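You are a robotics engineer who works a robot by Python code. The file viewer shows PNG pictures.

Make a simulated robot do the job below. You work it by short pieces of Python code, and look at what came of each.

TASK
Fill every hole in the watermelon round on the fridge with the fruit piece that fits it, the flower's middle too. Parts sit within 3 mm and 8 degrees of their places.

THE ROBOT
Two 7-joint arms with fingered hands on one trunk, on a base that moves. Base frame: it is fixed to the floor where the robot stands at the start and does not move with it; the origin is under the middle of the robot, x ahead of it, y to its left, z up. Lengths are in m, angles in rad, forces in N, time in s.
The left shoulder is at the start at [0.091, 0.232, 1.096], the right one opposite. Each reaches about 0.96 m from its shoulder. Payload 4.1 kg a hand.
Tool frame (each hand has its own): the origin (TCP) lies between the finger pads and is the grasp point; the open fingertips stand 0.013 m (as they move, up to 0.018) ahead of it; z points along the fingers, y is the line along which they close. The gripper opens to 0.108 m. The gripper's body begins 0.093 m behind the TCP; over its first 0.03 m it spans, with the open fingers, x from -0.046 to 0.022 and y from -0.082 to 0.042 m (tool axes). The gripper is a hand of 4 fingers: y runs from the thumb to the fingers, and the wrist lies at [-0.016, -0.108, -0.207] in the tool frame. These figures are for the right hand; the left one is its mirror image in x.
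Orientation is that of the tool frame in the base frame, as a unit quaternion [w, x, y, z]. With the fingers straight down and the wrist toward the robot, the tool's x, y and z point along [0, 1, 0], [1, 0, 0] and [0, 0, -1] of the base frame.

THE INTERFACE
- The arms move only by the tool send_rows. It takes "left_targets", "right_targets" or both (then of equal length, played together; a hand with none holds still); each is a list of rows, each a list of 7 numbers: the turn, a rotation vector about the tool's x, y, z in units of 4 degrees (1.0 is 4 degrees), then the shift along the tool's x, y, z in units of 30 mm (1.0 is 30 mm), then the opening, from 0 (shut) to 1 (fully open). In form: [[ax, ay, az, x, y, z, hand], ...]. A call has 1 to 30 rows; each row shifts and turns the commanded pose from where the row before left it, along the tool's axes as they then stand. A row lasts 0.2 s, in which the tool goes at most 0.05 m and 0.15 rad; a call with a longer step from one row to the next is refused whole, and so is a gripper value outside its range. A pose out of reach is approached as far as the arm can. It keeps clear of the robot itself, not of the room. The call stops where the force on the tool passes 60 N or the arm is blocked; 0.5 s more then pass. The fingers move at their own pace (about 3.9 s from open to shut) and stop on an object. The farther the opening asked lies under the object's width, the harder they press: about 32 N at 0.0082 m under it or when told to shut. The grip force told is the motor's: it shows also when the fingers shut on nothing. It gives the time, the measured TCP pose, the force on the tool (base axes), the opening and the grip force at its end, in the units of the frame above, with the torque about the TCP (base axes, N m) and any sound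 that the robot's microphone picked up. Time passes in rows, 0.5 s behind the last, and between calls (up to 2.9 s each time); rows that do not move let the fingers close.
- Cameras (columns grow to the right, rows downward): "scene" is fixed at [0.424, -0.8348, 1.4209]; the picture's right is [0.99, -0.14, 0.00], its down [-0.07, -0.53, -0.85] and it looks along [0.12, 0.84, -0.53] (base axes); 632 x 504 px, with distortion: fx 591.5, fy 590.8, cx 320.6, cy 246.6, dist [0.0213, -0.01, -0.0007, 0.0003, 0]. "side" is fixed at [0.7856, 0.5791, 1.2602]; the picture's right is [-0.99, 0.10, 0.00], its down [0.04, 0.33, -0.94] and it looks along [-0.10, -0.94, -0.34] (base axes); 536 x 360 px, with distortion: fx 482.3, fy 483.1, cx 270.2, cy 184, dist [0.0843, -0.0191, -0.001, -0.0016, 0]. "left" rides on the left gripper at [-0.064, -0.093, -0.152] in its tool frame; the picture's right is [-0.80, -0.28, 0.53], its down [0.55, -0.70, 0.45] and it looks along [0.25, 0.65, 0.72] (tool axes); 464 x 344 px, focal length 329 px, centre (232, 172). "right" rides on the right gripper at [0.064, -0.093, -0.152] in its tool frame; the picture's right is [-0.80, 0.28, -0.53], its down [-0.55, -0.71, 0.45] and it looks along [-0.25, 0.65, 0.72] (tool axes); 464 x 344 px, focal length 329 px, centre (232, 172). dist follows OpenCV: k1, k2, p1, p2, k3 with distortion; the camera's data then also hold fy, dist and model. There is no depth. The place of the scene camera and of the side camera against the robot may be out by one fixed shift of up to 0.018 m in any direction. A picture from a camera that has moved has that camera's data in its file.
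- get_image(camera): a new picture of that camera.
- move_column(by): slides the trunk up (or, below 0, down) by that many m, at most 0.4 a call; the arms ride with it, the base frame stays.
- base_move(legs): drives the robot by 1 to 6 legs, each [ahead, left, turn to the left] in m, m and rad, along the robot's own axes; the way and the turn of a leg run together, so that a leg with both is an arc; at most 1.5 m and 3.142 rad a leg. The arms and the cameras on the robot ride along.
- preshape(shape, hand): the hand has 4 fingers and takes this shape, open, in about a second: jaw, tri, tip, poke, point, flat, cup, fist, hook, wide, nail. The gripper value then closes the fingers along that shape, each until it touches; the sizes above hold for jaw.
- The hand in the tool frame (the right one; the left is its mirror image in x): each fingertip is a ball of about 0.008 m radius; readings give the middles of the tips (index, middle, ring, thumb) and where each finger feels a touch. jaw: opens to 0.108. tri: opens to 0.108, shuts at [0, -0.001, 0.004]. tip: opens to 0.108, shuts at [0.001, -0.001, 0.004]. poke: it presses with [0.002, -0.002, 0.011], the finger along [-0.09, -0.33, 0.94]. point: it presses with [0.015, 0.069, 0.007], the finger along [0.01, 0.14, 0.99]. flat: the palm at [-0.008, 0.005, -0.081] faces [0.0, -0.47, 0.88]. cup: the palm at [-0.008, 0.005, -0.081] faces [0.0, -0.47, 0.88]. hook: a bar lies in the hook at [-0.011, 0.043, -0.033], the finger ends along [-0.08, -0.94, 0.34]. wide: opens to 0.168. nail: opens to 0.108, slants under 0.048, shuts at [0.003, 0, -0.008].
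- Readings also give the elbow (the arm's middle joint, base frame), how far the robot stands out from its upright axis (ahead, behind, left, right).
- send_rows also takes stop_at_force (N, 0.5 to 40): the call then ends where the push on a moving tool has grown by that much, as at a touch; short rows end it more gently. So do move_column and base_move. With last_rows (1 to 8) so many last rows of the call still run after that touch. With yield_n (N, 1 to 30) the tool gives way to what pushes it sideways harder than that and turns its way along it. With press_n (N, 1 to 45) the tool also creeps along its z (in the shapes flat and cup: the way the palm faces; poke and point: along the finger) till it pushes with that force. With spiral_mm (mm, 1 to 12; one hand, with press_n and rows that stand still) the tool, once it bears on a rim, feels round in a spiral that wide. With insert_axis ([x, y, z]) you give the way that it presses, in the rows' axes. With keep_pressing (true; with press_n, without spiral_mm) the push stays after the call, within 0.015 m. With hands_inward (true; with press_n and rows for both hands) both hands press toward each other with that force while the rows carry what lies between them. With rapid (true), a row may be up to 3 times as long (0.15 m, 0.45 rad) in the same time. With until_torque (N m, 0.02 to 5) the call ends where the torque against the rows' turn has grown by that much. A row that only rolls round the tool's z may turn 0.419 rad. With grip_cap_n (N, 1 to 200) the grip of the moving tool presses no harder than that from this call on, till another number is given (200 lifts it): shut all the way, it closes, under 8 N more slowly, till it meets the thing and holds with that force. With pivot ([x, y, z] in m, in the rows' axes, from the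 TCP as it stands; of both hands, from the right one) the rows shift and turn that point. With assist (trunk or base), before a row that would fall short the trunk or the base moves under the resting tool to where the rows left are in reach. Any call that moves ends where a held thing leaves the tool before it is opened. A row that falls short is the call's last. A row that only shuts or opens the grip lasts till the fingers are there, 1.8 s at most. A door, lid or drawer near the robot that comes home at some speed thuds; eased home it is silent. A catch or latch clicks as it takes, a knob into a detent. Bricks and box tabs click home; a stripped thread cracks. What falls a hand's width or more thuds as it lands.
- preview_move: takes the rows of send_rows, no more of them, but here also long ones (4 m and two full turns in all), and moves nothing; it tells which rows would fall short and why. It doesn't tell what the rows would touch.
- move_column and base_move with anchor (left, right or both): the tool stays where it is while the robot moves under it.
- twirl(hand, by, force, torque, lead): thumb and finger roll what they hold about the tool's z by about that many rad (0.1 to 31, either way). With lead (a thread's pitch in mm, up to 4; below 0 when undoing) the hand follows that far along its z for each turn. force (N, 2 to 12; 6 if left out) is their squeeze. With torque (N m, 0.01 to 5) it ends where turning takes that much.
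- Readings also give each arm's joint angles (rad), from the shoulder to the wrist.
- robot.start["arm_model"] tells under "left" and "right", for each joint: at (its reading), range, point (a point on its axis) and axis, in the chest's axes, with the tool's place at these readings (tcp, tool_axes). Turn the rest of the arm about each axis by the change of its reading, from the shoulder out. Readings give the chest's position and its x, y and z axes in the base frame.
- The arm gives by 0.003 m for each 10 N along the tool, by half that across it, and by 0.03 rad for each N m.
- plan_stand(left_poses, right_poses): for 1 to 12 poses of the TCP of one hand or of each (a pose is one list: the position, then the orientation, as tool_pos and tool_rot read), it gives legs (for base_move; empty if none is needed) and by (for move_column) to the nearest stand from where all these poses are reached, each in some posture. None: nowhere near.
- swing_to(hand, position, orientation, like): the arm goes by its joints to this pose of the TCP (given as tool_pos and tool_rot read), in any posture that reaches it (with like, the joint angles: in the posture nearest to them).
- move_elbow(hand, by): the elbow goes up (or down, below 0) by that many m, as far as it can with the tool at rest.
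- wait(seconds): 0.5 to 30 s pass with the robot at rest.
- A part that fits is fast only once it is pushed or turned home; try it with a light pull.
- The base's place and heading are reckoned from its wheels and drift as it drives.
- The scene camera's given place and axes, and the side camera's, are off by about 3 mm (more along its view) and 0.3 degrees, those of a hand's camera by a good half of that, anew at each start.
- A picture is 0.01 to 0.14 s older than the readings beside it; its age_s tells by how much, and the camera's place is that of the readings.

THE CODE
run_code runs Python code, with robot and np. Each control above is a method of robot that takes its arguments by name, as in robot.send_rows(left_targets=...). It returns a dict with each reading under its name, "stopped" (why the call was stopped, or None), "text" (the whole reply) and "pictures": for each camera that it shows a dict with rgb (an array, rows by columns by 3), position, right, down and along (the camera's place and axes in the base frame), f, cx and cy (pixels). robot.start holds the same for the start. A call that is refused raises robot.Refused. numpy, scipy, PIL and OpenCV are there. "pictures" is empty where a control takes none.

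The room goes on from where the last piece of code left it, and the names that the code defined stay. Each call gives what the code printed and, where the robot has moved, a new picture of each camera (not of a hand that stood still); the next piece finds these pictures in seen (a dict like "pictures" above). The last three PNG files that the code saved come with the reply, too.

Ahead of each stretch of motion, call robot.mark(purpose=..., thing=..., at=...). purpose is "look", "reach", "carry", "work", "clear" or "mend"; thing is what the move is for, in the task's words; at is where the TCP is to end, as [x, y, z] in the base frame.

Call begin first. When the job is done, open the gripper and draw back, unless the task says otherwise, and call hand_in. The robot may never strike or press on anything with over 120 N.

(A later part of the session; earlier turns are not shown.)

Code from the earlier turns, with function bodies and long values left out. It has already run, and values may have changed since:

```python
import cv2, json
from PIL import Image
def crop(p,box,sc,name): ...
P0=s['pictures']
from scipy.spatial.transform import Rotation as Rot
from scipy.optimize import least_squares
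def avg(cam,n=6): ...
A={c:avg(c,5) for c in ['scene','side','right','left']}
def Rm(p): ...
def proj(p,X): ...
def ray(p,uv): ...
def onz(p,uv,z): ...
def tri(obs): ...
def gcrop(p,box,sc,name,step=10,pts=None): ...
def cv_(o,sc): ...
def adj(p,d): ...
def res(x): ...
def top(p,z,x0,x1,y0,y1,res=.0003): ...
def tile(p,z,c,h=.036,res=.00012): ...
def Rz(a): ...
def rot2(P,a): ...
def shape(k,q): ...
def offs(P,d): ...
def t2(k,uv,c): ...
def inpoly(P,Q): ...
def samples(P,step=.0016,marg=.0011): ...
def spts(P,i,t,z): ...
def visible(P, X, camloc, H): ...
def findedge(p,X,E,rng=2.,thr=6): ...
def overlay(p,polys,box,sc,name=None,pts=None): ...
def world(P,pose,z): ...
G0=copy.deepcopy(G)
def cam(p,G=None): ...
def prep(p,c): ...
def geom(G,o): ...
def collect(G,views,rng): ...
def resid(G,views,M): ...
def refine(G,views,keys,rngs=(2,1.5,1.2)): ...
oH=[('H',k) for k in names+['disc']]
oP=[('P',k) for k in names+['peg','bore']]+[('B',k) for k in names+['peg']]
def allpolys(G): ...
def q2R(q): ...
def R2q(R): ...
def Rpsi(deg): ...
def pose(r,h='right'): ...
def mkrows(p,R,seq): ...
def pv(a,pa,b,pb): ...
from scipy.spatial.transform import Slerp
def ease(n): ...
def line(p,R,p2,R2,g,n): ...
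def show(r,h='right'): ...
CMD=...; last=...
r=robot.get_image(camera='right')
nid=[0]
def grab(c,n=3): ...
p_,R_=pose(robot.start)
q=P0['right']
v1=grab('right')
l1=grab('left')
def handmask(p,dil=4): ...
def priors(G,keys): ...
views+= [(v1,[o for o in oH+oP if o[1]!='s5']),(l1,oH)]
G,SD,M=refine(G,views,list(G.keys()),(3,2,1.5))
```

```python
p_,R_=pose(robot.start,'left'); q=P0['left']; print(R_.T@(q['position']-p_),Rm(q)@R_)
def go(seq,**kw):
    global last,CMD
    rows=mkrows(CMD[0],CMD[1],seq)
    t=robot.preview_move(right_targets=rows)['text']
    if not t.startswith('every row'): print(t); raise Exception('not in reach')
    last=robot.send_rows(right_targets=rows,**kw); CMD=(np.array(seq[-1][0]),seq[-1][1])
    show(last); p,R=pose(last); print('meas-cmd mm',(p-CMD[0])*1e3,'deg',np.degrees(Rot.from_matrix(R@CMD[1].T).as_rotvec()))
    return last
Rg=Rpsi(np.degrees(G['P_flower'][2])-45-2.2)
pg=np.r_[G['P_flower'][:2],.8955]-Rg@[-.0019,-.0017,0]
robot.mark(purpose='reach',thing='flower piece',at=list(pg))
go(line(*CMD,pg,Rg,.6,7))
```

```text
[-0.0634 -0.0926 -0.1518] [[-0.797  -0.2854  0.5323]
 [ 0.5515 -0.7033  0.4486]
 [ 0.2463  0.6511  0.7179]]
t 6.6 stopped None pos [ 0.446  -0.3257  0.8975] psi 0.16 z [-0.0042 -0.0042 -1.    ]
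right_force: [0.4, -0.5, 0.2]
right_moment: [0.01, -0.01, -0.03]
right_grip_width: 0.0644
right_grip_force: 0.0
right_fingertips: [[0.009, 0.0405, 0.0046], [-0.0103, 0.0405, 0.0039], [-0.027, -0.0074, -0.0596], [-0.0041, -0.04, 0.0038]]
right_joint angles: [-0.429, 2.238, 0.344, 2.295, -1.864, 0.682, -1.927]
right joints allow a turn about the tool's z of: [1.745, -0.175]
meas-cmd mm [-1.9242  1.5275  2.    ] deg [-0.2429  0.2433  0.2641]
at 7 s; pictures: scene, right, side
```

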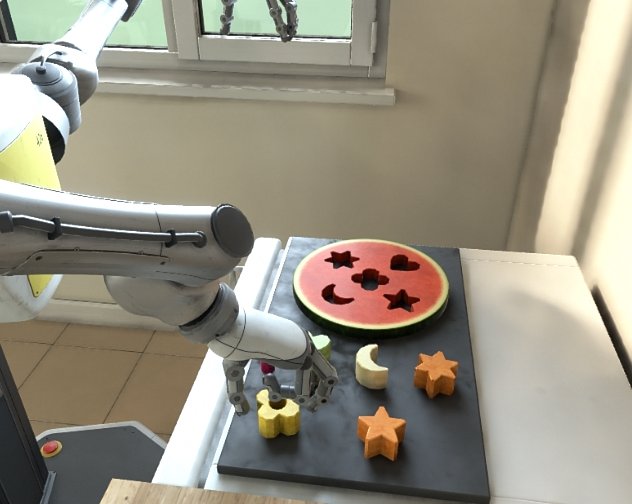

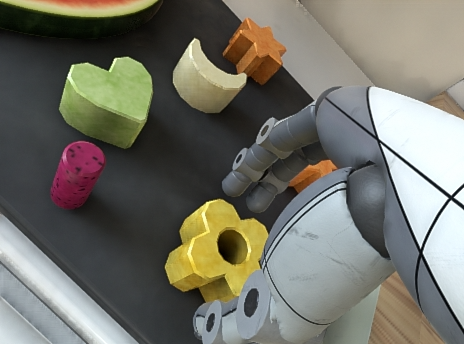

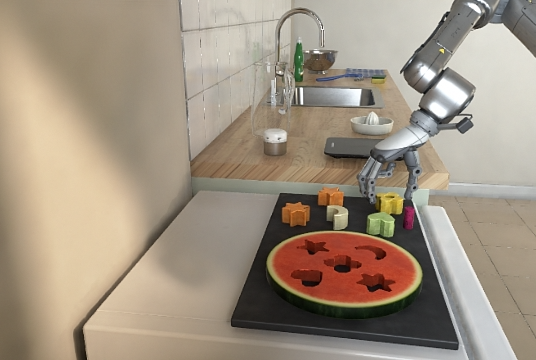

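```python
v2=grab('right'); v2['mask']=handmask(v2)
p_,R_=pose(last); print(R_.T@(v2['position']-p_),Rm(v2)@R_)
views+=[(v2,[o for o in oH+oP if o[1]!='s5' and o!=('B','s6')])]
G,SD,M=refine(G,views,list(G.keys()),(3,2,1.5))
for k in ['z','P_flower','H_flower','C_right','V_1','V_3','V_right']: print(k,G[k],SD[k])
MP=np.array([.0644,-.0925,-.1523]); u,_,vt=np.linalg.svd(np.array([[-.7974,.2843,-.5322],[-.5502,-.705,.4476],[-.2478,.6498,.7186]])); MR=u@vt
def toolfromcam(v):
    R=Rm(v).T@MR; u,_,vt=np.linalg.svd(R); R=u@vt; return v['position']-R@MP,R
def balls(q,p,R,tips,r=.008):
    L=[]
    for t in [tips[0],tips[1],tips[3]]:
        c=p+R@np.array(t); d=c-q['position']; d/=np.linalg.norm(d); a=np.cross(d,[0,0,1.]); a/=np.linalg.norm(a); b=np.cross(d,a)
        th=np.linspace(0,6.283,30)[:,None]; L.append(c+r*(a*np.cos(th)+b*np.sin(th)))
    return L
pt,Rt=toolfromcam(v2); print(pt,p_)
sc_,sd_=grab('scene',1),grab('side',2)
tips=last['right_fingertips']
overlay(cam(v2),allpolys(G)+balls(v2,pt,Rt,tips),(140,140,320,344),6,'a.png')
overlay(cam(sc_),allpolys(G)+balls(sc_,pt,Rt,tips),(210,350,350,450),8,'b.png')
overlay(cam(sd_),allpolys(G)+balls(sd_,pt,Rt,tips),(345,160,435,240),10,'c.png');
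```

```text
[ 0.0641 -0.0933 -0.1521] [[-0.7968  0.2817 -0.5345]
 [-0.5497 -0.705   0.448 ]
 [-0.2507  0.6509  0.7166]]
rms px 0.3135209052338359 n 5177
z [0.8672 0.8857 0.8971] [0.0011 0.0011 0.0011]
P_flower [ 0.446  -0.3291  0.8223] [0.001  0.001  0.0019]
H_flower [ 0.6084 -0.081  -0.2632] [0.001  0.0009 0.0042]
C_right [-0.0012 -0.0016  0.0023 -0.0023 -0.001   0.0018] [0.001  0.0011 0.001  0.0011 0.001  0.0012]
V_1 [-0.0005  0.0002 -0.0005  0.0001  0.0015 -0.0003] [0.0003 0.0003 0.0003 0.0008 0.0008 0.0007]
V_3 [-0.0003 -0.0009  0.0003 -0.0006 -0.0005  0.0002] [0.0003 0.0003 0.0003 0.0008 0.0008 0.0007]
V_right [ 0.0007  0.0005  0.0003  0.     -0.0012  0.0005] [0.0003 0.0003 0.0003 0.0008 0.0008 0.0008]
[ 0.4455 -0.3265  0.8976] [ 0.446  -0.3257  0.8975]
at 7 s; pictures: a.png, b.png, c.png
```

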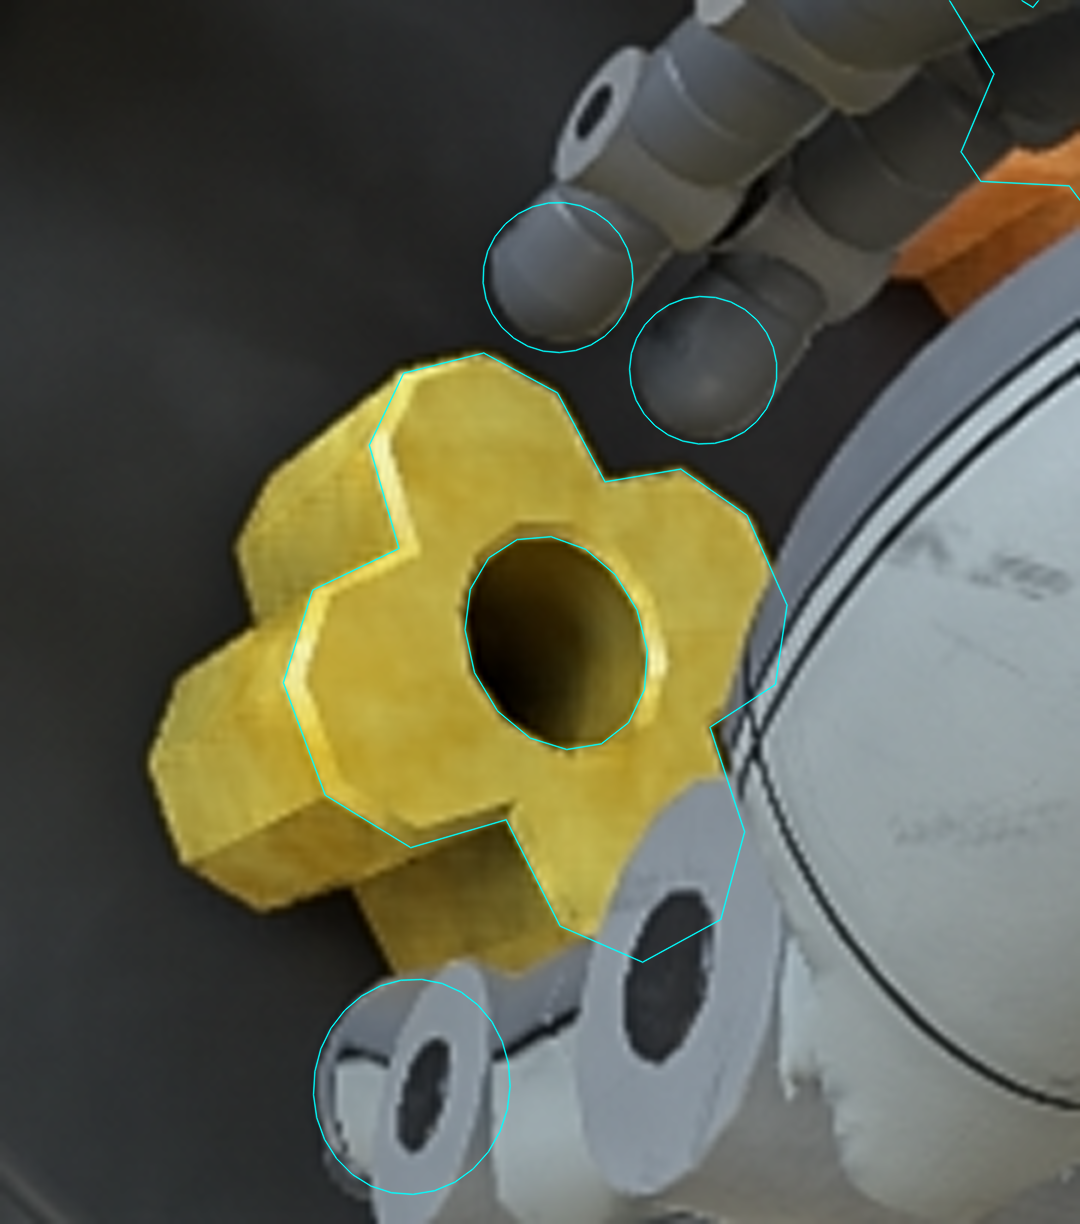

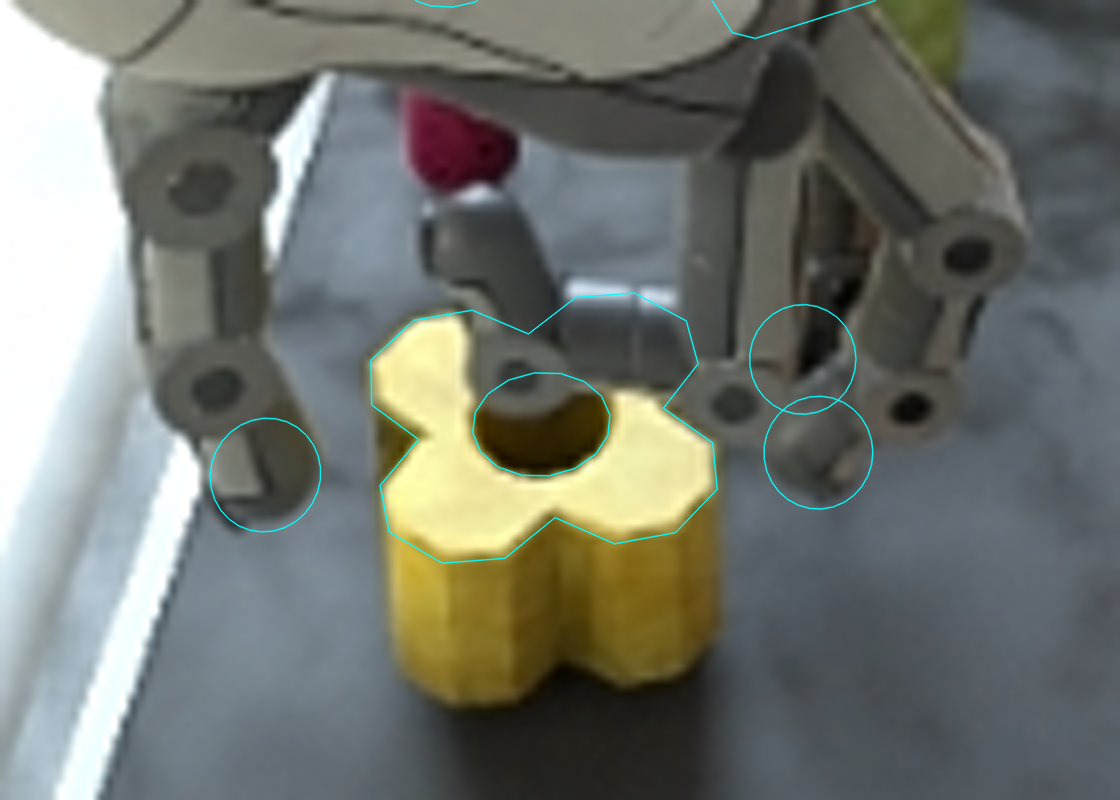

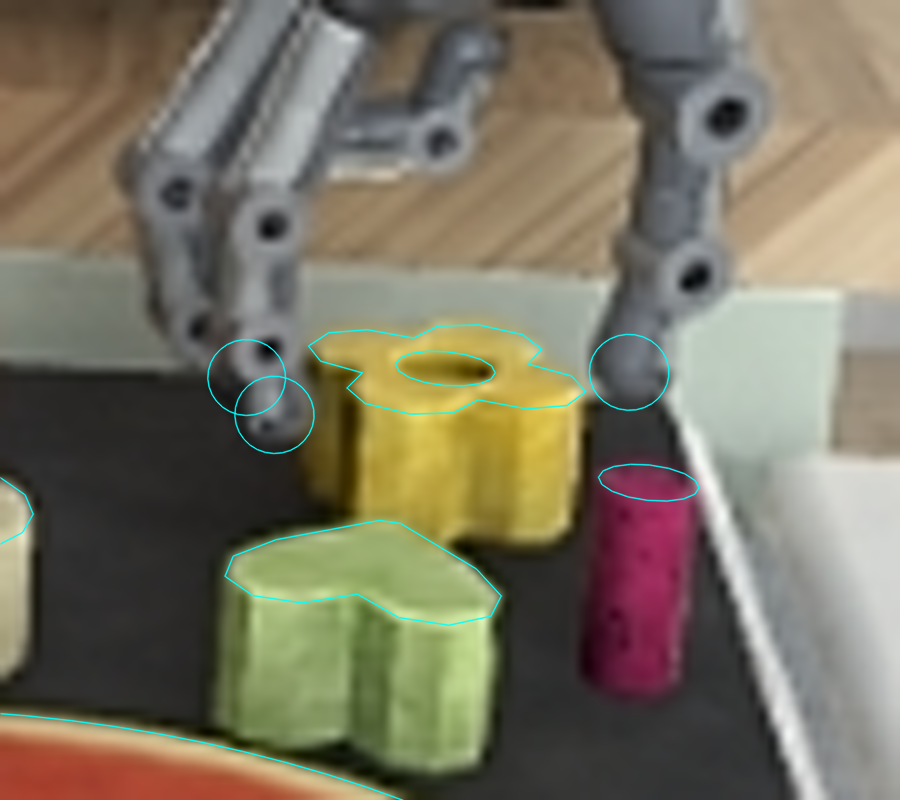

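```python
CMD=((pt+p_)/2,Rot.from_matrix([Rt,R_]).mean().as_matrix())
pg[2]=.8948
go([(pg,Rg,.55),(pg,Rg,0),(pg,Rg,0)],grip_cap_n=10)
```

```text
t 9.6 stopped None pos [ 0.4475 -0.326   0.8952] psi -0.32 z [-0.0014  0.0042 -1.    ]
right_force: [-0.6, -0.7, 1.3]
right_mean force: [-0.23, -0.12, 0.66]
right_moment: [-0.01, -0.04, 0.0]
right_grip_width: 0.0375
right_grip_force: 9.8
right_fingertips: [[0.0085, 0.0257, 0.0037], [-0.0089, 0.0268, 0.0037], [-0.0275, -0.0046, -0.0712], [-0.0026, -0.027, 0.0029]]
right_touch: [[0.0089, 0.02, 0.0041], [-0.0087, 0.0205, 0.0036], -, [-0.0022, -0.0221, 0.0029]]
right_joint angles: [-0.44, 2.236, 0.346, 2.288, -1.873, 0.675, -1.916]
right joints allow a turn about the tool's z of: [1.745, -0.175]
meas-cmd mm [-0.4242  1.2275  0.4   ] deg [ 0.2432  0.0808 -0.2221]
at 10 s; pictures: scene, right, side
```

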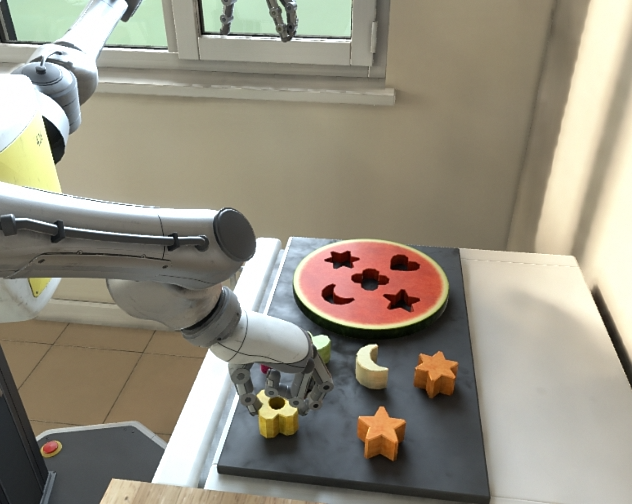

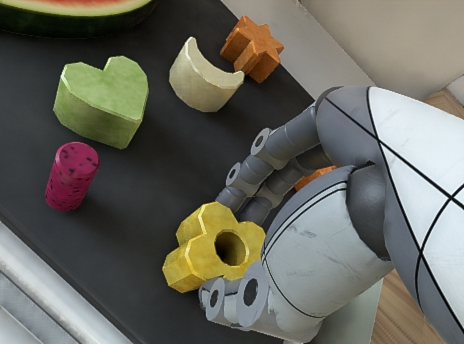

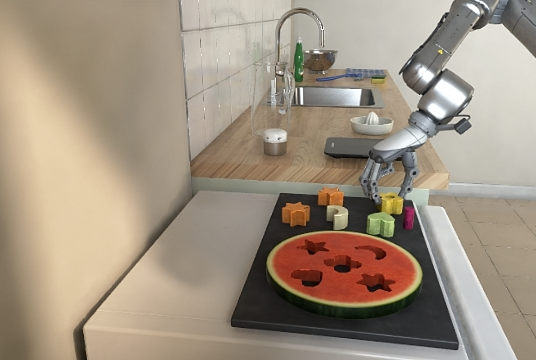

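```python
def height(k): return G['z'][2]-G['z'][0]+(G['zpeg'][0] if k=='peg' else 0)
def edges3d(k,camloc):
    P=shape(k,G['S_'+k]*1e3); H=height(k); i,t=samples(P,.0012,.0012)
    Xs,Es=[],[]
    X,E=spts(P,i,t,0); Xs.append(X);Es.append(E)
    X,E=spts(P,i,t,-H+1e-5); d=camloc-X; nn=np.c_[E[:,1],-E[:,0],E[:,2]]
    v=visible(P,X,camloc,H)&((nn*d).sum(1)/np.linalg.norm(d,axis=1)>.1); Xs.append(X[v]);Es.append(E[v])
    if k=='flower':
        B=shape('bore',G['S_bore']*1e3); X,E=spts(B,*samples(B,.0012,.001),0); Xs.append(X);Es.append(E)
    e=np.roll(P,-1,0)-P; n=np.c_[e[:,1],-e[:,0]]; fr=((camloc[:2]-P)*n).sum(1)>0
    for j in range(len(P)):
        if fr[j]!=fr[j-1] and (e[j-1,0]*e[j,1]-e[j-1,1]*e[j,0])>0:
            zz=np.arange(-H+.004,-.003,.002); X=np.c_[np.tile(P[j],(len(zz),1)),zz]; v=visible(P,X,camloc,H)
            Xs.append(X[v]); Es.append(np.tile([0,0,1.],(v.sum(),1)))
    return np.vstack(Xs),np.vstack(Es)
def fit6(k,T,vs,rngs=(4,2.5,1.5,1.5),sp=.003,sr=.06):
    p0,R0=T; x=np.zeros(6); Q=[cam(v) for v in vs]
    def TT(x): return p0+x[:3],Rot.from_rotvec(x[3:]).as_matrix()@R0
    for rng in rngs:
        p,R=TT(x); D=[]
        for q in Q:
            X,E=edges3d(k,R.T@(q['position']-p)); uv,n,ok,g=findedge(q,X@R.T+p,E@R.T,rng if q['cam']=='right' else min(rng,2))
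            D.append((X[ok],uv[ok],n[ok],np.clip(g[ok]/40,.2,1)))
        def f(x):
            p,R=TT(x); r=np.concatenate([((proj(q,X@R.T+p)-uv)*n).sum(1)*w/.4 for q,(X,uv,n,w) in zip(Q,D) if len(X)])
            return np.r_[np.sign(r)*np.sqrt(np.log1p(r*r)),x[:3]/sp,x[3:]/sr]
        s_=least_squares(f,x,x_scale=.001); x=s_.x
    sd=np.sqrt(np.diag(np.linalg.inv(s_.jac.T@s_.jac))); p,R=TT(x)
    print(k,'top',p,'yaw %.2f'%np.degrees(np.arctan2(R[1,0],R[0,0])),'tilt deg',np.degrees(R[:2,2]),'sd',sd[:3]*1e3,np.degrees(sd[3:]),'rms %.2f'%np.sqrt(np.mean(s_.fun**2)),[len(d[0]) for d in D])
    return (p,R),D
def prism(k,T):
    P=shape(k,G['S_'+k]*1e3); return [np.c_[P,np.full(len(P),z)]@T[1].T+T[0] for z in (0,-height(k))]
def polymask(p,*polys):
    m=np.zeros(p['rgb'].shape[:2],np.uint8)
    for q in polys: cv2.fillPoly(m,[np.array(q,np.int32)],1)
    return m>0
BODY=[(464,110),(370,80),(320,85),(262,112),(250,125),(262,215),(258,262),(262,344),(464,344)]
v3=grab('right'); FM=[[(262,112),(228,160),(212,200),(232,207),(240,222),(266,228)],[(262,258),(243,262),(234,277),(198,280),(196,344),(262,344)]]
v3['mask']=polymask(v3,BODY,*FM)
stat=[o for o in oH+oP if o[1] in('heart','moon','peg','disc')]
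G,SD,M=refine(G,[(v3,stat)],['V_'+v3['id']],(3,2,1.5)); print(G['V_'+v3['id']])
T0=(np.r_[G['P_flower'][:2],G['z'][2]],Rz(G['P_flower'][2]))
T,D=fit6('flower',T0,[v3]); print(T0[0],np.degrees(G['P_flower'][2]))
overlay(cam(v3),prism('flower',T),(140,160,300,344),6,'a.png',D[0][1]);
```

```text
rms px 0.2750011125496907 n 271
[ 0.0002  0.0001 -0.0001 -0.0019 -0.0001  0.0002]
flower top [ 0.4487 -0.3306  0.8911] yaw 47.27 tilt deg [ 0.8818 -0.4436] sd [0.1723 0.1072 0.3427] [0.1606 0.1839 0.1641] rms 0.70 [140]
[ 0.446  -0.3291  0.8971] 47.11254722910959
at 10 s; pictures: a.png
```

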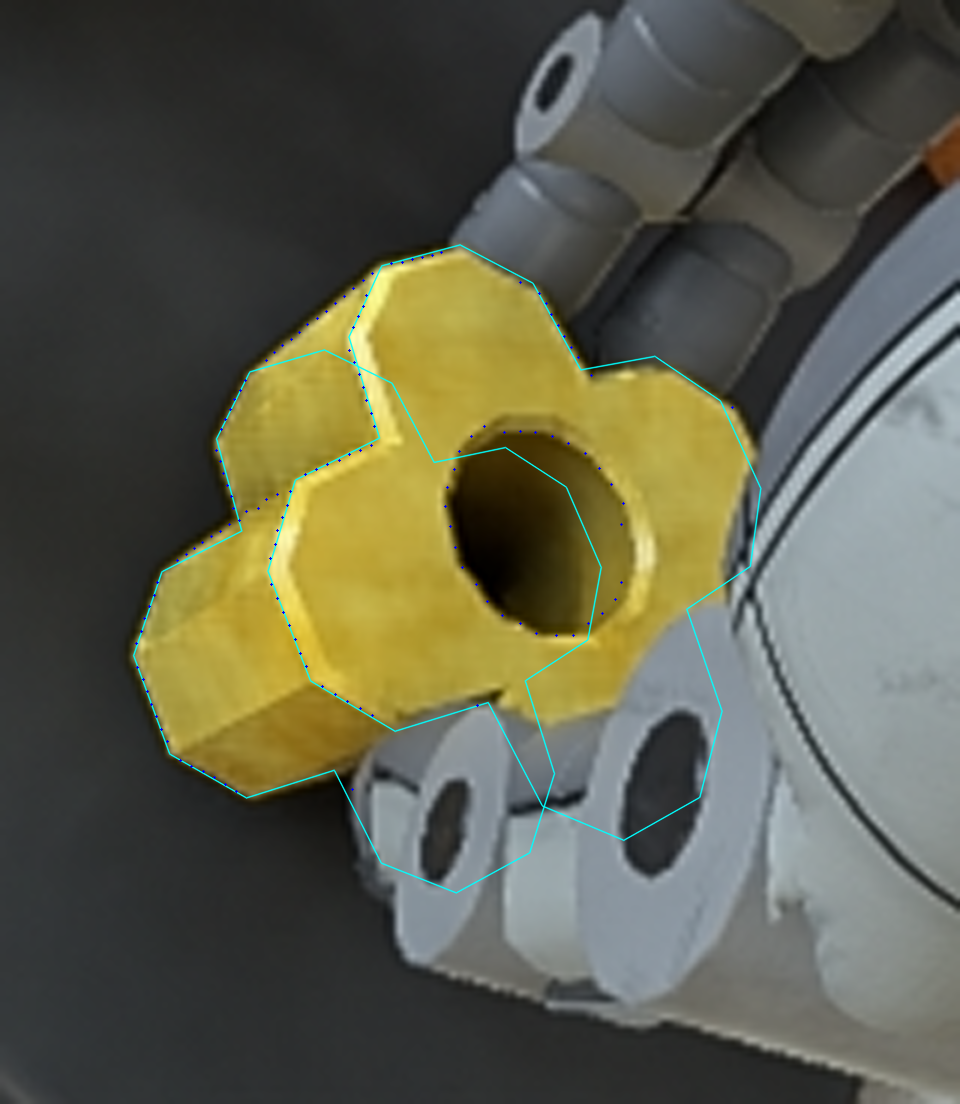

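```python
sc2,sd2=grab('scene',1),grab('side',2)
c=G['P_flower'][:2]; z=G['z'][2]
def tile2(v,z,c,polys):
    im=tile(cam(v),z,c)
    for W in polys: cv2.polylines(im,[(np.c_[(W[:,0]-c[0])/.00012+300,300-(W[:,1]-c[1])/.00012]*16).astype(np.int32)],True,(0,255,255),1,cv2.LINE_AA,4)
    return im
W=[world(*geom(G,('P','flower'))),world(*geom(G,('P','bore')))]
Image.fromarray(np.vstack([np.hstack([tile2(v2,z,c,W),tile2(v3,z,c,W)]),np.hstack([tile2(sc_,z,c,W),tile2(sc2,z,c,W)])])).save('a.png')
pt,Rt=toolfromcam(v3)
overlay(cam(sd2),allpolys(G)+balls(sd2,pt,Rt,last['right_fingertips']),(345,160,435,240),10,'c.png');
```

```text
at 10 s; pictures: a.png, c.png
```

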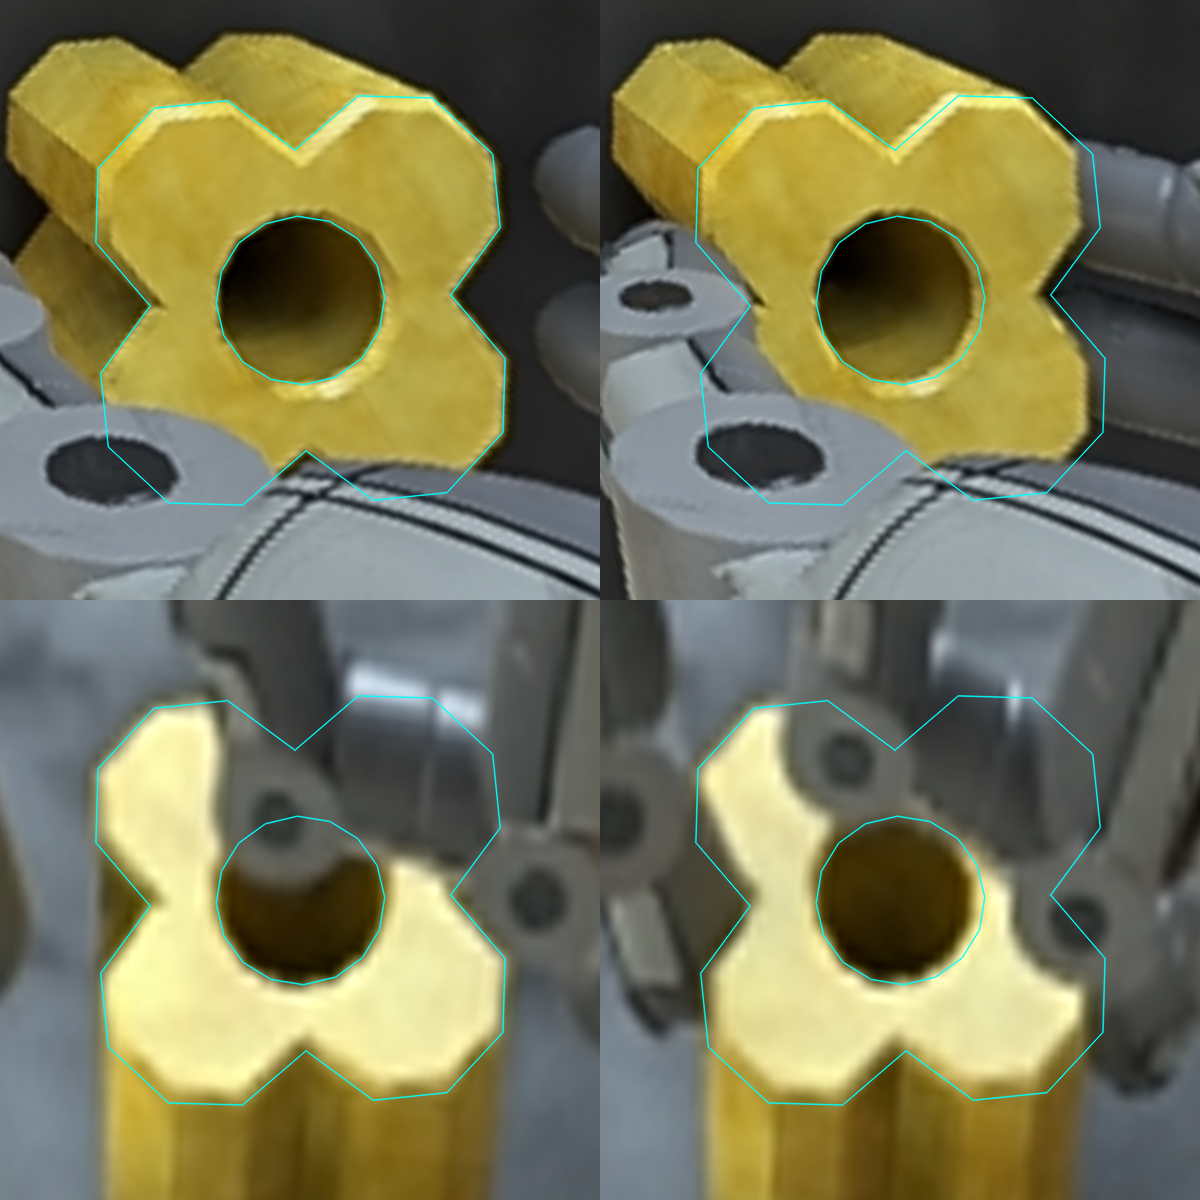

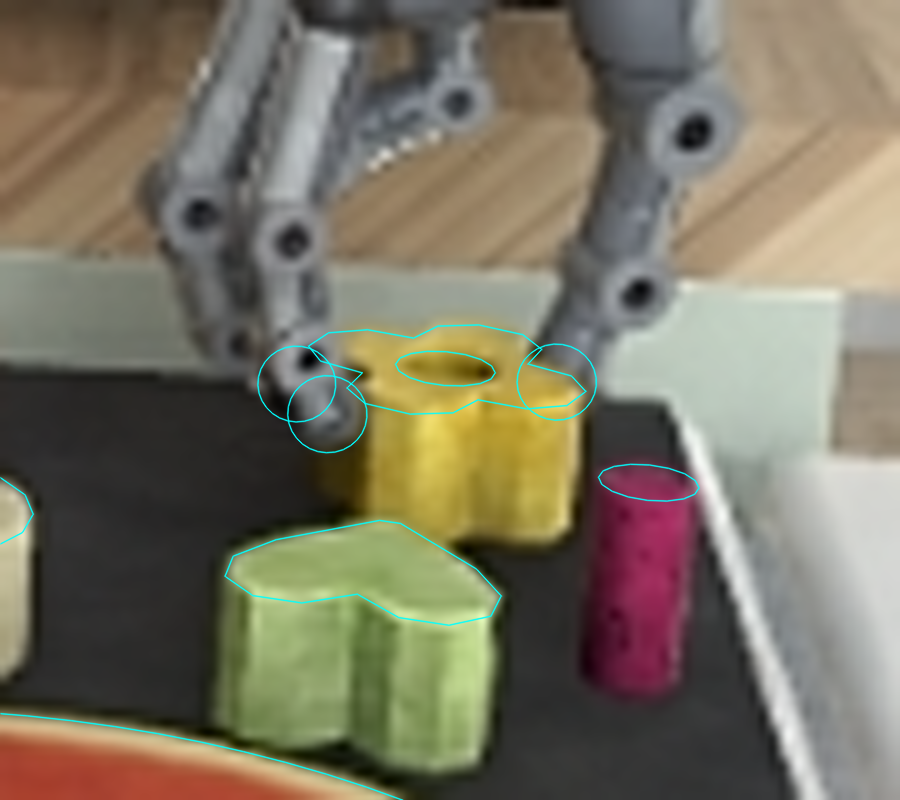

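```python
def sm(t): t=np.clip(t,0,1); return t*t*(3-2*t)
def arc(p,R,p2,R2,zt,g,g2=None,v=.028,nmin=8):
    p=np.array(p);p2=np.array(p2); t=np.linspace(0,1,400)
    up=zt-p[2]; dn=zt-p2[2]; L=np.linalg.norm((p2-p)[:2]); tot=up+dn+L
    a=up/tot; b=dn/tot
    u=sm((t-.75*a)/(1-.75*a-.6*b))
    z=p[2]+up*(1-(1-np.clip(t/(1.7*a+1e-9),0,1))**2)-dn*np.clip((t-(1-1.7*b))/(1.7*b+1e-9),0,1)**2
    X=np.c_[p[:2]+np.outer(u,(p2-p)[:2]),z]; ang=Rot.from_matrix(R.T@R2).magnitude()
    s=np.r_[0,np.cumsum(np.hypot(np.linalg.norm(np.diff(X,axis=0),axis=1),np.diff(u)*ang*.25))]
    n=max(nmin,int(np.ceil(s[-1]/v))); S=Slerp([0,1],Rot.from_matrix([R,R2])); out=[]
    for e in ease(n):
        pp=np.array([np.interp(e*s[-1],s,X[:,j]) for j in range(3)]); uu=float(np.clip(np.interp(e*s[-1],s,u),0,1))
        out.append((pp,S(uu).as_matrix(),g if (g2 is None or uu<.02) else g2))
    out[-1]=(p2,R2,out[-1][2]); return out
def fit6(k,T,vs,ax,rngs=(4,2.5,1.5,1.5),sp=(.003,.003,.001),sr=.06,s0=.02):
    p0,R0=T[:2]; x=np.zeros(7); x[6]=s0; Q=[cam(v) for v in vs]
    def TT(x):
        R=Rot.from_rotvec(x[3:6]).as_matrix()@R0; return p0+x[:3],R,(np.eye(3)-x[6]*np.outer(ax,ax))@R
    for rng in rngs:
        p,R,F=TT(x); D=[]
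        for q in Q:
            X,E=edges3d(k,R.T@(q['position']-p)); uv,n,ok,g=findedge(q,X@F.T+p,E@F.T,rng if q['cam']=='right' else min(rng,2))
            D.append((X[ok],uv[ok],n[ok],np.clip(g[ok]/40,.2,1)))
        def f(x):
            p,R,F=TT(x); r=np.concatenate([((proj(q,X@F.T+p)-uv)*n).sum(1)*w/.4 for q,(X,uv,n,w) in zip(Q,D) if len(X)])
            return np.r_[np.sign(r)*np.sqrt(np.log1p(r*r)),x[:3]/sp,x[3:6]/sr,(x[6]-s0)/.03]
        s_=least_squares(f,x,x_scale=.001); x=s_.x
    sd=np.sqrt(np.diag(np.linalg.inv(s_.jac.T@s_.jac))); p,R,F=TT(x)
    print(k,'top',p,'yaw %.2f'%np.degrees(np.arctan2(R[1,0],R[0,0])),'tilt deg',np.degrees(R[:2,2]),'squeeze %.3f'%x[6],'sd',sd[:3]*1e3,np.degrees(sd[3:6]),'rms %.2f'%np.sqrt(np.mean(s_.fun**2)),[len(d[0]) for d in D])
    return (p,R,F),D
def prism(k,T):
    P=shape(k,G['S_'+k]*1e3); return [np.c_[P,np.full(len(P),z)]@T[-1].T+T[0] for z in (0,-height(k))]
T,D=fit6('flower',T0,[v3],Rt[:,1],s0=.05)
overlay(cam(v3),prism('flower',T),(140,160,300,344),6,'a.png',D[0][1]);
def toolof(v): # tool pose in the fitted world, from the hand camera's refined pose
    d=G['V_'+v['id']]; R=Rm(v); return toolfromcam(adj(v,np.r_[R.T@d[:3],R.T@d[3:]]))
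pt,Rt=toolof(v3); REL=(Rt.T@(T[0]-pt),Rt.T@T[1]); print(pt,REL[0])
def target(k,yaw,dz,hk=None):
    Rp=Rz(yaw); R=Rp@REL[1].T; return np.r_[G['H_'+(hk or k)][:2],G['z'][0]+height(k)+dz]-R@REL[0],R
yawF=G['H_flower'][2]+np.pi/2
print(target('flower',yawF,.03))
```

```text
flower top [ 0.4451 -0.3287  0.8973] yaw 47.43 tilt deg [0.0101 0.1475] squeeze 0.054 sd [0.2192 0.129  0.3816] [0.1439 0.1736 0.1448] rms 0.42 [143]
[ 0.4481 -0.3274  0.8958] [-0.0014 -0.003  -0.0015]
(array([ 0.6105, -0.0784,  0.9256]), array([[-0.4535,  0.8913, -0.0032],
       [ 0.8913,  0.4535,  0.0021],
       [ 0.0033, -0.0019, -1.    ]]))
at 10 s; pictures: a.png
```

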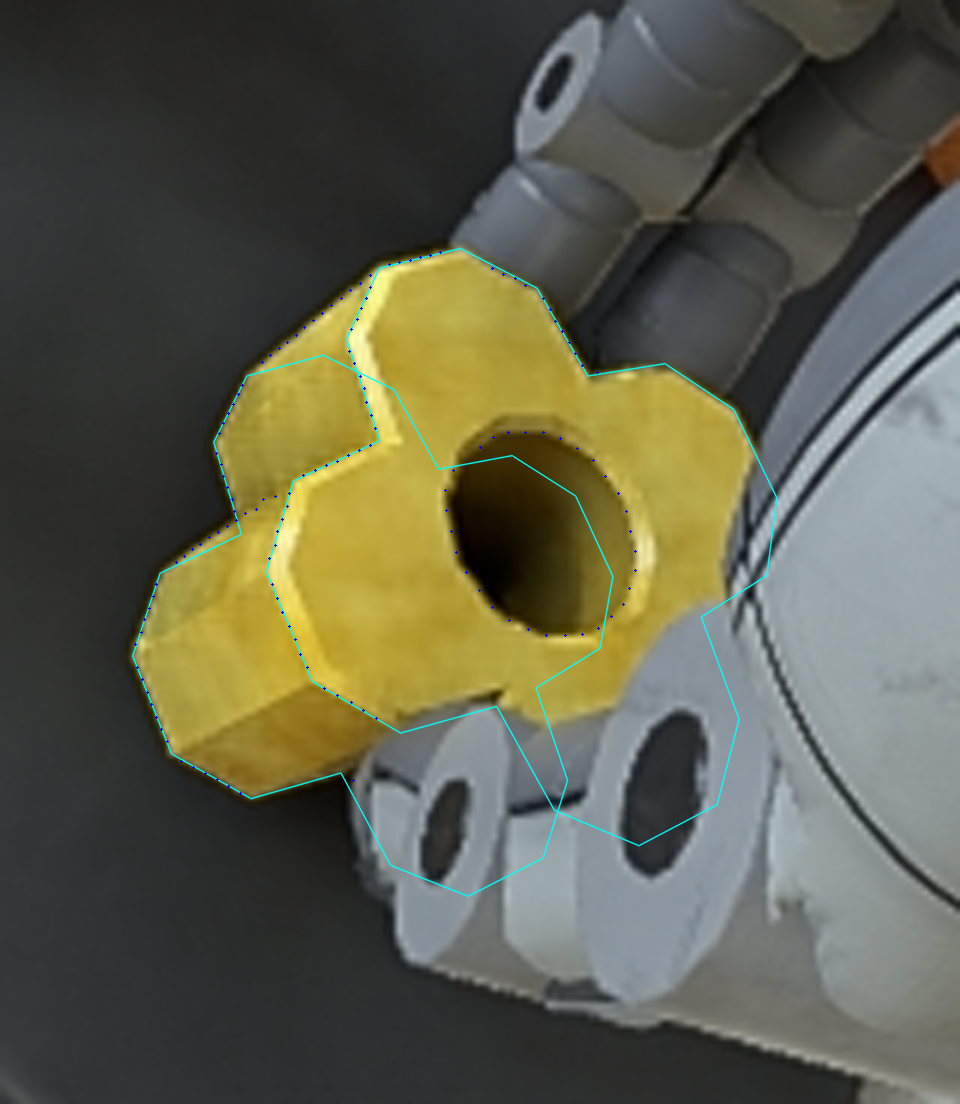

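```python
CMD=(pt,Rt)
ph,Rh=target('flower',yawF,.029)
seq=[(pt,Rt,0)]+arc(pt,Rt,ph,Rh,.953,0,v=.022)
print(np.array([s[0] for s in seq]))
robot.mark(purpose='carry',thing='flower piece',at=list(ph))
go(seq,grip_cap_n=6)
```

```text
[[ 0.4481 -0.3274  0.8958]
 [ 0.4481 -0.3274  0.9066]
 [ 0.4481 -0.3274  0.9214]
 [ 0.4483 -0.327   0.9396]
 [ 0.4561 -0.3152  0.9523]
 [ 0.468  -0.2969  0.953 ]
 [ 0.4809 -0.2771  0.953 ]
 [ 0.4945 -0.2562  0.953 ]
 [ 0.5087 -0.2345  0.953 ]
 [ 0.523  -0.2124  0.953 ]
 [ 0.5374 -0.1904  0.953 ]
 [ 0.5516 -0.1687  0.953 ]
 [ 0.5652 -0.1478  0.953 ]
 [ 0.5781 -0.128   0.953 ]
 [ 0.59   -0.1097  0.953 ]
 [ 0.6007 -0.0933  0.953 ]
 [ 0.6094 -0.08    0.9499]
 [ 0.6105 -0.0784  0.9355]
 [ 0.6105 -0.0784  0.9246]]
right hand would fall short: row 14, 15, 16, 17, 18, 19 (row 14: joint 1, 2 at its end (1 is at the shoulder); short by 0.026 m and 0.035 rad; another posture of the arm reaches the last pose; with assist the robot looks for a place from which the rows are in reach)
right fingertips at the last pose, as now bent (base frame): [[0.629, -0.058, 0.92], [0.637, -0.074, 0.92], [0.618, -0.104, 0.994], [0.586, -0.092, 0.92]]
Traceback (most recent call last):
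  File "code22", line 7, in <module>
    go(seq,grip_cap_n=6)
    ~~^^^^^^^^^^^^^^^^^^
  File "code16", line 7, in go
    if not t.startswith('every row'): print(t); raise Exception('not in reach')
                                                ^^^^^^^^^^^^^^^^^^^^^^^^^^^^^^^
Exception: not in reach
at 10 s; pictures: scene, side
```

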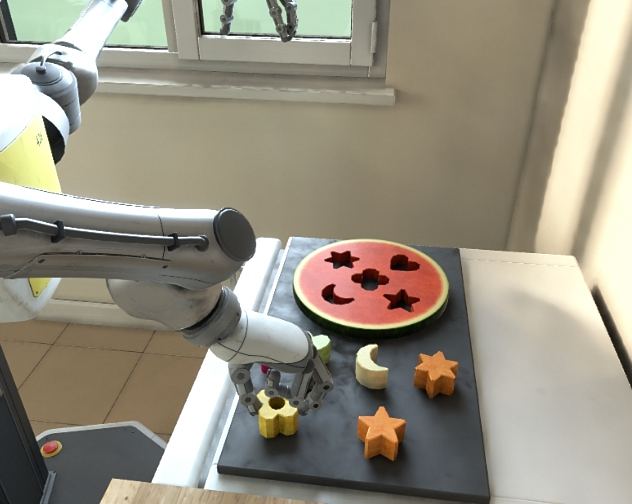

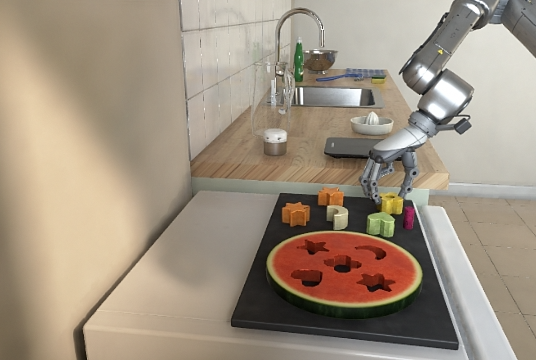

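```python
AM=robot.start['arm_model']['right']; at=np.array(AM['at']); rg=np.array(AM['range']); JP=np.array(AM['point']); JA=np.array(AM['axis']); JA/=np.linalg.norm(JA,axis=1)[:,None]
print(last['chest position'],last['chest axes'],last['right_elbow'],last['trunk travel left (down, up)'])
def fk(q,ch=None):
    ch=np.array(last['chest position']) if ch is None else ch
    R=np.eye(3); t=np.zeros(3); P=[];Ax=[]
    Rs=Rot.from_rotvec(JA*(q-at)[:,None]).as_matrix()
    for i in range(7):
        P.append(R@JP[i]+t); Ax.append(R@JA[i]); t=t+R@(JP[i]-Rs[i]@JP[i]); R=R@Rs[i]
    p=R@np.array(AM['tcp'])+t; Rt=R@np.array(AM['tool_axes']).T; P=np.array(P);Ax=np.array(Ax)
    J=np.r_[np.cross(Ax,p-P).T,Ax.T]
    return p+ch,Rt,J,P+ch
def ik(q,p,R,ch=None,it=20):
    q=np.array(q,float)
    for _ in range(it):
        a,b,J,_P=fk(q,ch); e=np.r_[p-a,Rot.from_matrix(R@b.T).as_rotvec()]
        if np.linalg.norm(e)<1e-5: break
        d=J.T@np.linalg.solve(J@J.T+1e-5*np.eye(6),e); q+=d*min(1,.2/np.abs(d).max())
    return q
def manifold(q,p,R,ch=None,n=40,step=.15):
    out={}
    for sg in(1,-1):
        qq=ik(q,p,R,ch); prev=None; out[0]=qq
        for i in range(1,n):
            nv=np.linalg.svd(fk(qq,ch)[2])[2][-1]
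            if prev is None: nv=nv*sg*np.sign(nv[0])
            elif nv@prev<0: nv=-nv
            prev=nv; qq=ik(qq+step*nv,p,R,ch)
            if (qq<rg[:,0]).any() or (qq>rg[:,1]).any(): break
            out[sg*i]=qq
    return [out[k] for k in sorted(out)]
qn=np.array(last['right_joint angles']); a,b,J,Pj=fk(qn); print(a,Pj[3])
for q in manifold(qn,a,b): print(q.round(2),fk(q)[3][3].round(3))
print('sim from start')
q=at.copy(); a0,b0=fk(q)[:2]
for pp,RR_,g in line(a0,b0,[.443,-.326,.97],b,1,14): q=ik(q,pp,RR_)
print(q)
for pp,RR_,g in line(pp,RR_,a,b,1,14): q=ik(q,pp,RR_)
print(q)
```

```text
[0.0019, -0.0002, 1.0702] [[1.0, 0.0, -0.0023], [0.0, 1.0, -0.0001], [0.0023, 0.0001, 1.0]] [0.1515, -0.5417, 1.2918] [-0.578, 0.362]
[ 0.4453 -0.3247  0.8984] [ 0.1476 -0.5383  1.2936]
[-1.08  2.04  1.08  2.26 -1.9   0.9  -2.05] [ 0.138 -0.58   1.223]
[-0.98  2.05  0.97  2.26 -1.89  0.89 -2.04] [ 0.139 -0.578  1.228]
[-0.88  2.07  0.86  2.27 -1.89  0.87 -2.03] [ 0.139 -0.575  1.234]
[-0.78  2.08  0.76  2.27 -1.88  0.84 -2.02] [ 0.14  -0.571  1.242]
[-0.68  2.11  0.65  2.28 -1.88  0.82 -2.  ] [ 0.141 -0.567  1.25 ]
[-0.59  2.14  0.54  2.28 -1.87  0.78 -1.98] [ 0.143 -0.56   1.262]
[-0.51  2.18  0.44  2.28 -1.87  0.73 -1.95] [ 0.145 -0.551  1.276]
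[-0.44  2.24  0.35  2.29 -1.87  0.68 -1.92] [ 0.148 -0.538  1.294]
[-0.39  2.31  0.26  2.29 -1.88  0.6  -1.87] [ 0.152 -0.521  1.314]
[-0.36  2.39  0.2   2.29 -1.9   0.53 -1.8 ] [ 0.157 -0.501  1.334]
[-0.35  2.47  0.15  2.3  -1.93  0.45 -1.73] [ 0.163 -0.478  1.353]
[-0.34  2.54  0.11  2.3  -1.98  0.39 -1.64] [ 0.17  -0.456  1.369]
sim from start
[-0.1563  2.0689  0.3169  2.2482 -1.6072  0.9162 -2.2118]
[-0.4483  2.2273  0.3584  2.2875 -1.8724  0.6839 -1.9217]
at 10 s; pictures: none, as the robot has not moved
```

```python
ch0=np.array(last['chest position'])
def margin(q): return np.minimum(q-rg[:,0],rg[:,1]-q)
def simpath(q,seq,ch):
    m=9;j=-1;mx=0;sv=9
    for pp,RR_,g in seq:
        q2=ik(q,pp,RR_,ch); mx=max(mx,np.abs(q2-q).max()); q=q2; mm=margin(q); sv=min(sv,np.linalg.svd(fk(q,ch)[2])[1][-1])
        if mm.min()<m: m=mm.min(); j=mm.argmin()+1
    return q,m,j,mx,sv
for dz in (0,.1,.15,.2,.25,.3,.35):
    q=qn.copy()
    for d in np.linspace(0,dz,12): q=ik(q,pt,Rt,ch0+[0,0,d])
    q1=q.copy(); q,m,j,mx,sv=simpath(q,seq,ch0+[0,0,dz]); print(dz,q1.round(2),q.round(2),round(m,2),j,round(mx,2),round(sv,3))
print('other branch at hover')
qq=ik([1.9,1.0,-1.8,1.6,-1.6,1,-2],ph,Rh); 
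for q in manifold(qq,ph,Rh,step=.25): print(q.round(2),fk(q)[3][3].round(3),np.linalg.svd(fk(q)[2])[1][-1].round(3))
```

```text
0 [-0.46  2.24  0.35  2.27 -1.86  0.66 -1.93] [-0.95  2.88  0.86  1.66 -1.18  0.41 -2.6 ] -0.32 2 0.09 0.075
0.1 [-0.99  2.37  0.63  2.28 -2.39  0.67 -1.43] [-1.02  3.06  0.71  1.65 -1.44  0.18 -2.26] -0.5 2 0.18 0.045
0.15 [-1.23  2.43  0.74  2.25 -2.59  0.72 -1.27] [-1.06  3.18  0.68  1.63 -1.92  0.15 -1.71] -0.69 2 0.1 0.044
0.2 [-1.43  2.5   0.82  2.2  -2.76  0.77 -1.15] [-1.19  3.2   0.77  1.6  -2.22  0.24 -1.47] -0.64 2 0.08 0.088
0.25 [-1.6   2.58  0.88  2.12 -2.9   0.8  -1.05] [-1.32  3.23  0.82  1.55 -2.4   0.29 -1.35] -0.67 2 0.06 0.112
0.3 [-1.75  2.66  0.91  2.03 -3.    0.82 -0.98] [-1.44  3.28  0.84  1.48 -2.54  0.32 -1.27] -0.71 2 0.06 0.126
0.35 [-1.88  2.74  0.94  1.91 -3.09  0.82 -0.92] [-1.56  3.33  0.85  1.38 -2.65  0.33 -1.21] -0.76 2 0.06 0.129
other branch at hover
[ 0.9   0.43 -0.18  1.84 -2.42  1.87 -2.89] [ 0.403 -0.34   0.891] 0.225
[ 0.94  0.54 -0.3   1.83 -2.31  1.77 -2.79] [ 0.407 -0.372  0.919] 0.223
[ 1.    0.65 -0.43  1.82 -2.2   1.66 -2.7 ] [ 0.409 -0.399  0.952] 0.221
[ 1.07  0.75 -0.57  1.81 -2.11  1.55 -2.62] [ 0.409 -0.421  0.989] 0.218
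[ 1.16  0.84 -0.72  1.81 -2.03  1.44 -2.55] [ 0.409 -0.437  1.028] 0.214
[ 1.26  0.91 -0.88  1.8  -1.96  1.32 -2.49] [ 0.407 -0.447  1.067] 0.208
[ 1.36  0.97 -1.05  1.8  -1.9   1.21 -2.45] [ 0.404 -0.452  1.106] 0.2
[ 1.48  1.   -1.22  1.8  -1.84  1.1  -2.41] [ 0.4   -0.451  1.143] 0.189
[ 1.61  1.03 -1.4   1.8  -1.78  0.99 -2.37] [ 0.396 -0.446  1.178] 0.177
[ 1.73  1.03 -1.57  1.8  -1.73  0.88 -2.35] [ 0.391 -0.437  1.212] 0.163
[ 1.86  1.02 -1.75  1.8  -1.67  0.77 -2.33] [ 0.386 -0.423  1.245] 0.147
[ 1.98  0.99 -1.92  1.79 -1.61  0.65 -2.31] [ 0.38  -0.406  1.276] 0.13
[ 2.09  0.95 -2.09  1.79 -1.54  0.53 -2.31] [ 0.374 -0.384  1.304] 0.113
[ 2.19  0.89 -2.25  1.79 -1.45  0.42 -2.33] [ 0.367 -0.359  1.33 ] 0.097
[ 2.26  0.83 -2.39  1.79 -1.33  0.3  -2.39] [ 0.361 -0.334  1.35 ] 0.089
[ 2.32  0.78 -2.5   1.8  -1.18  0.21 -2.49] [ 0.356 -0.314  1.363] 0.094
at 10 s; pictures: none, as the robot has not moved
```

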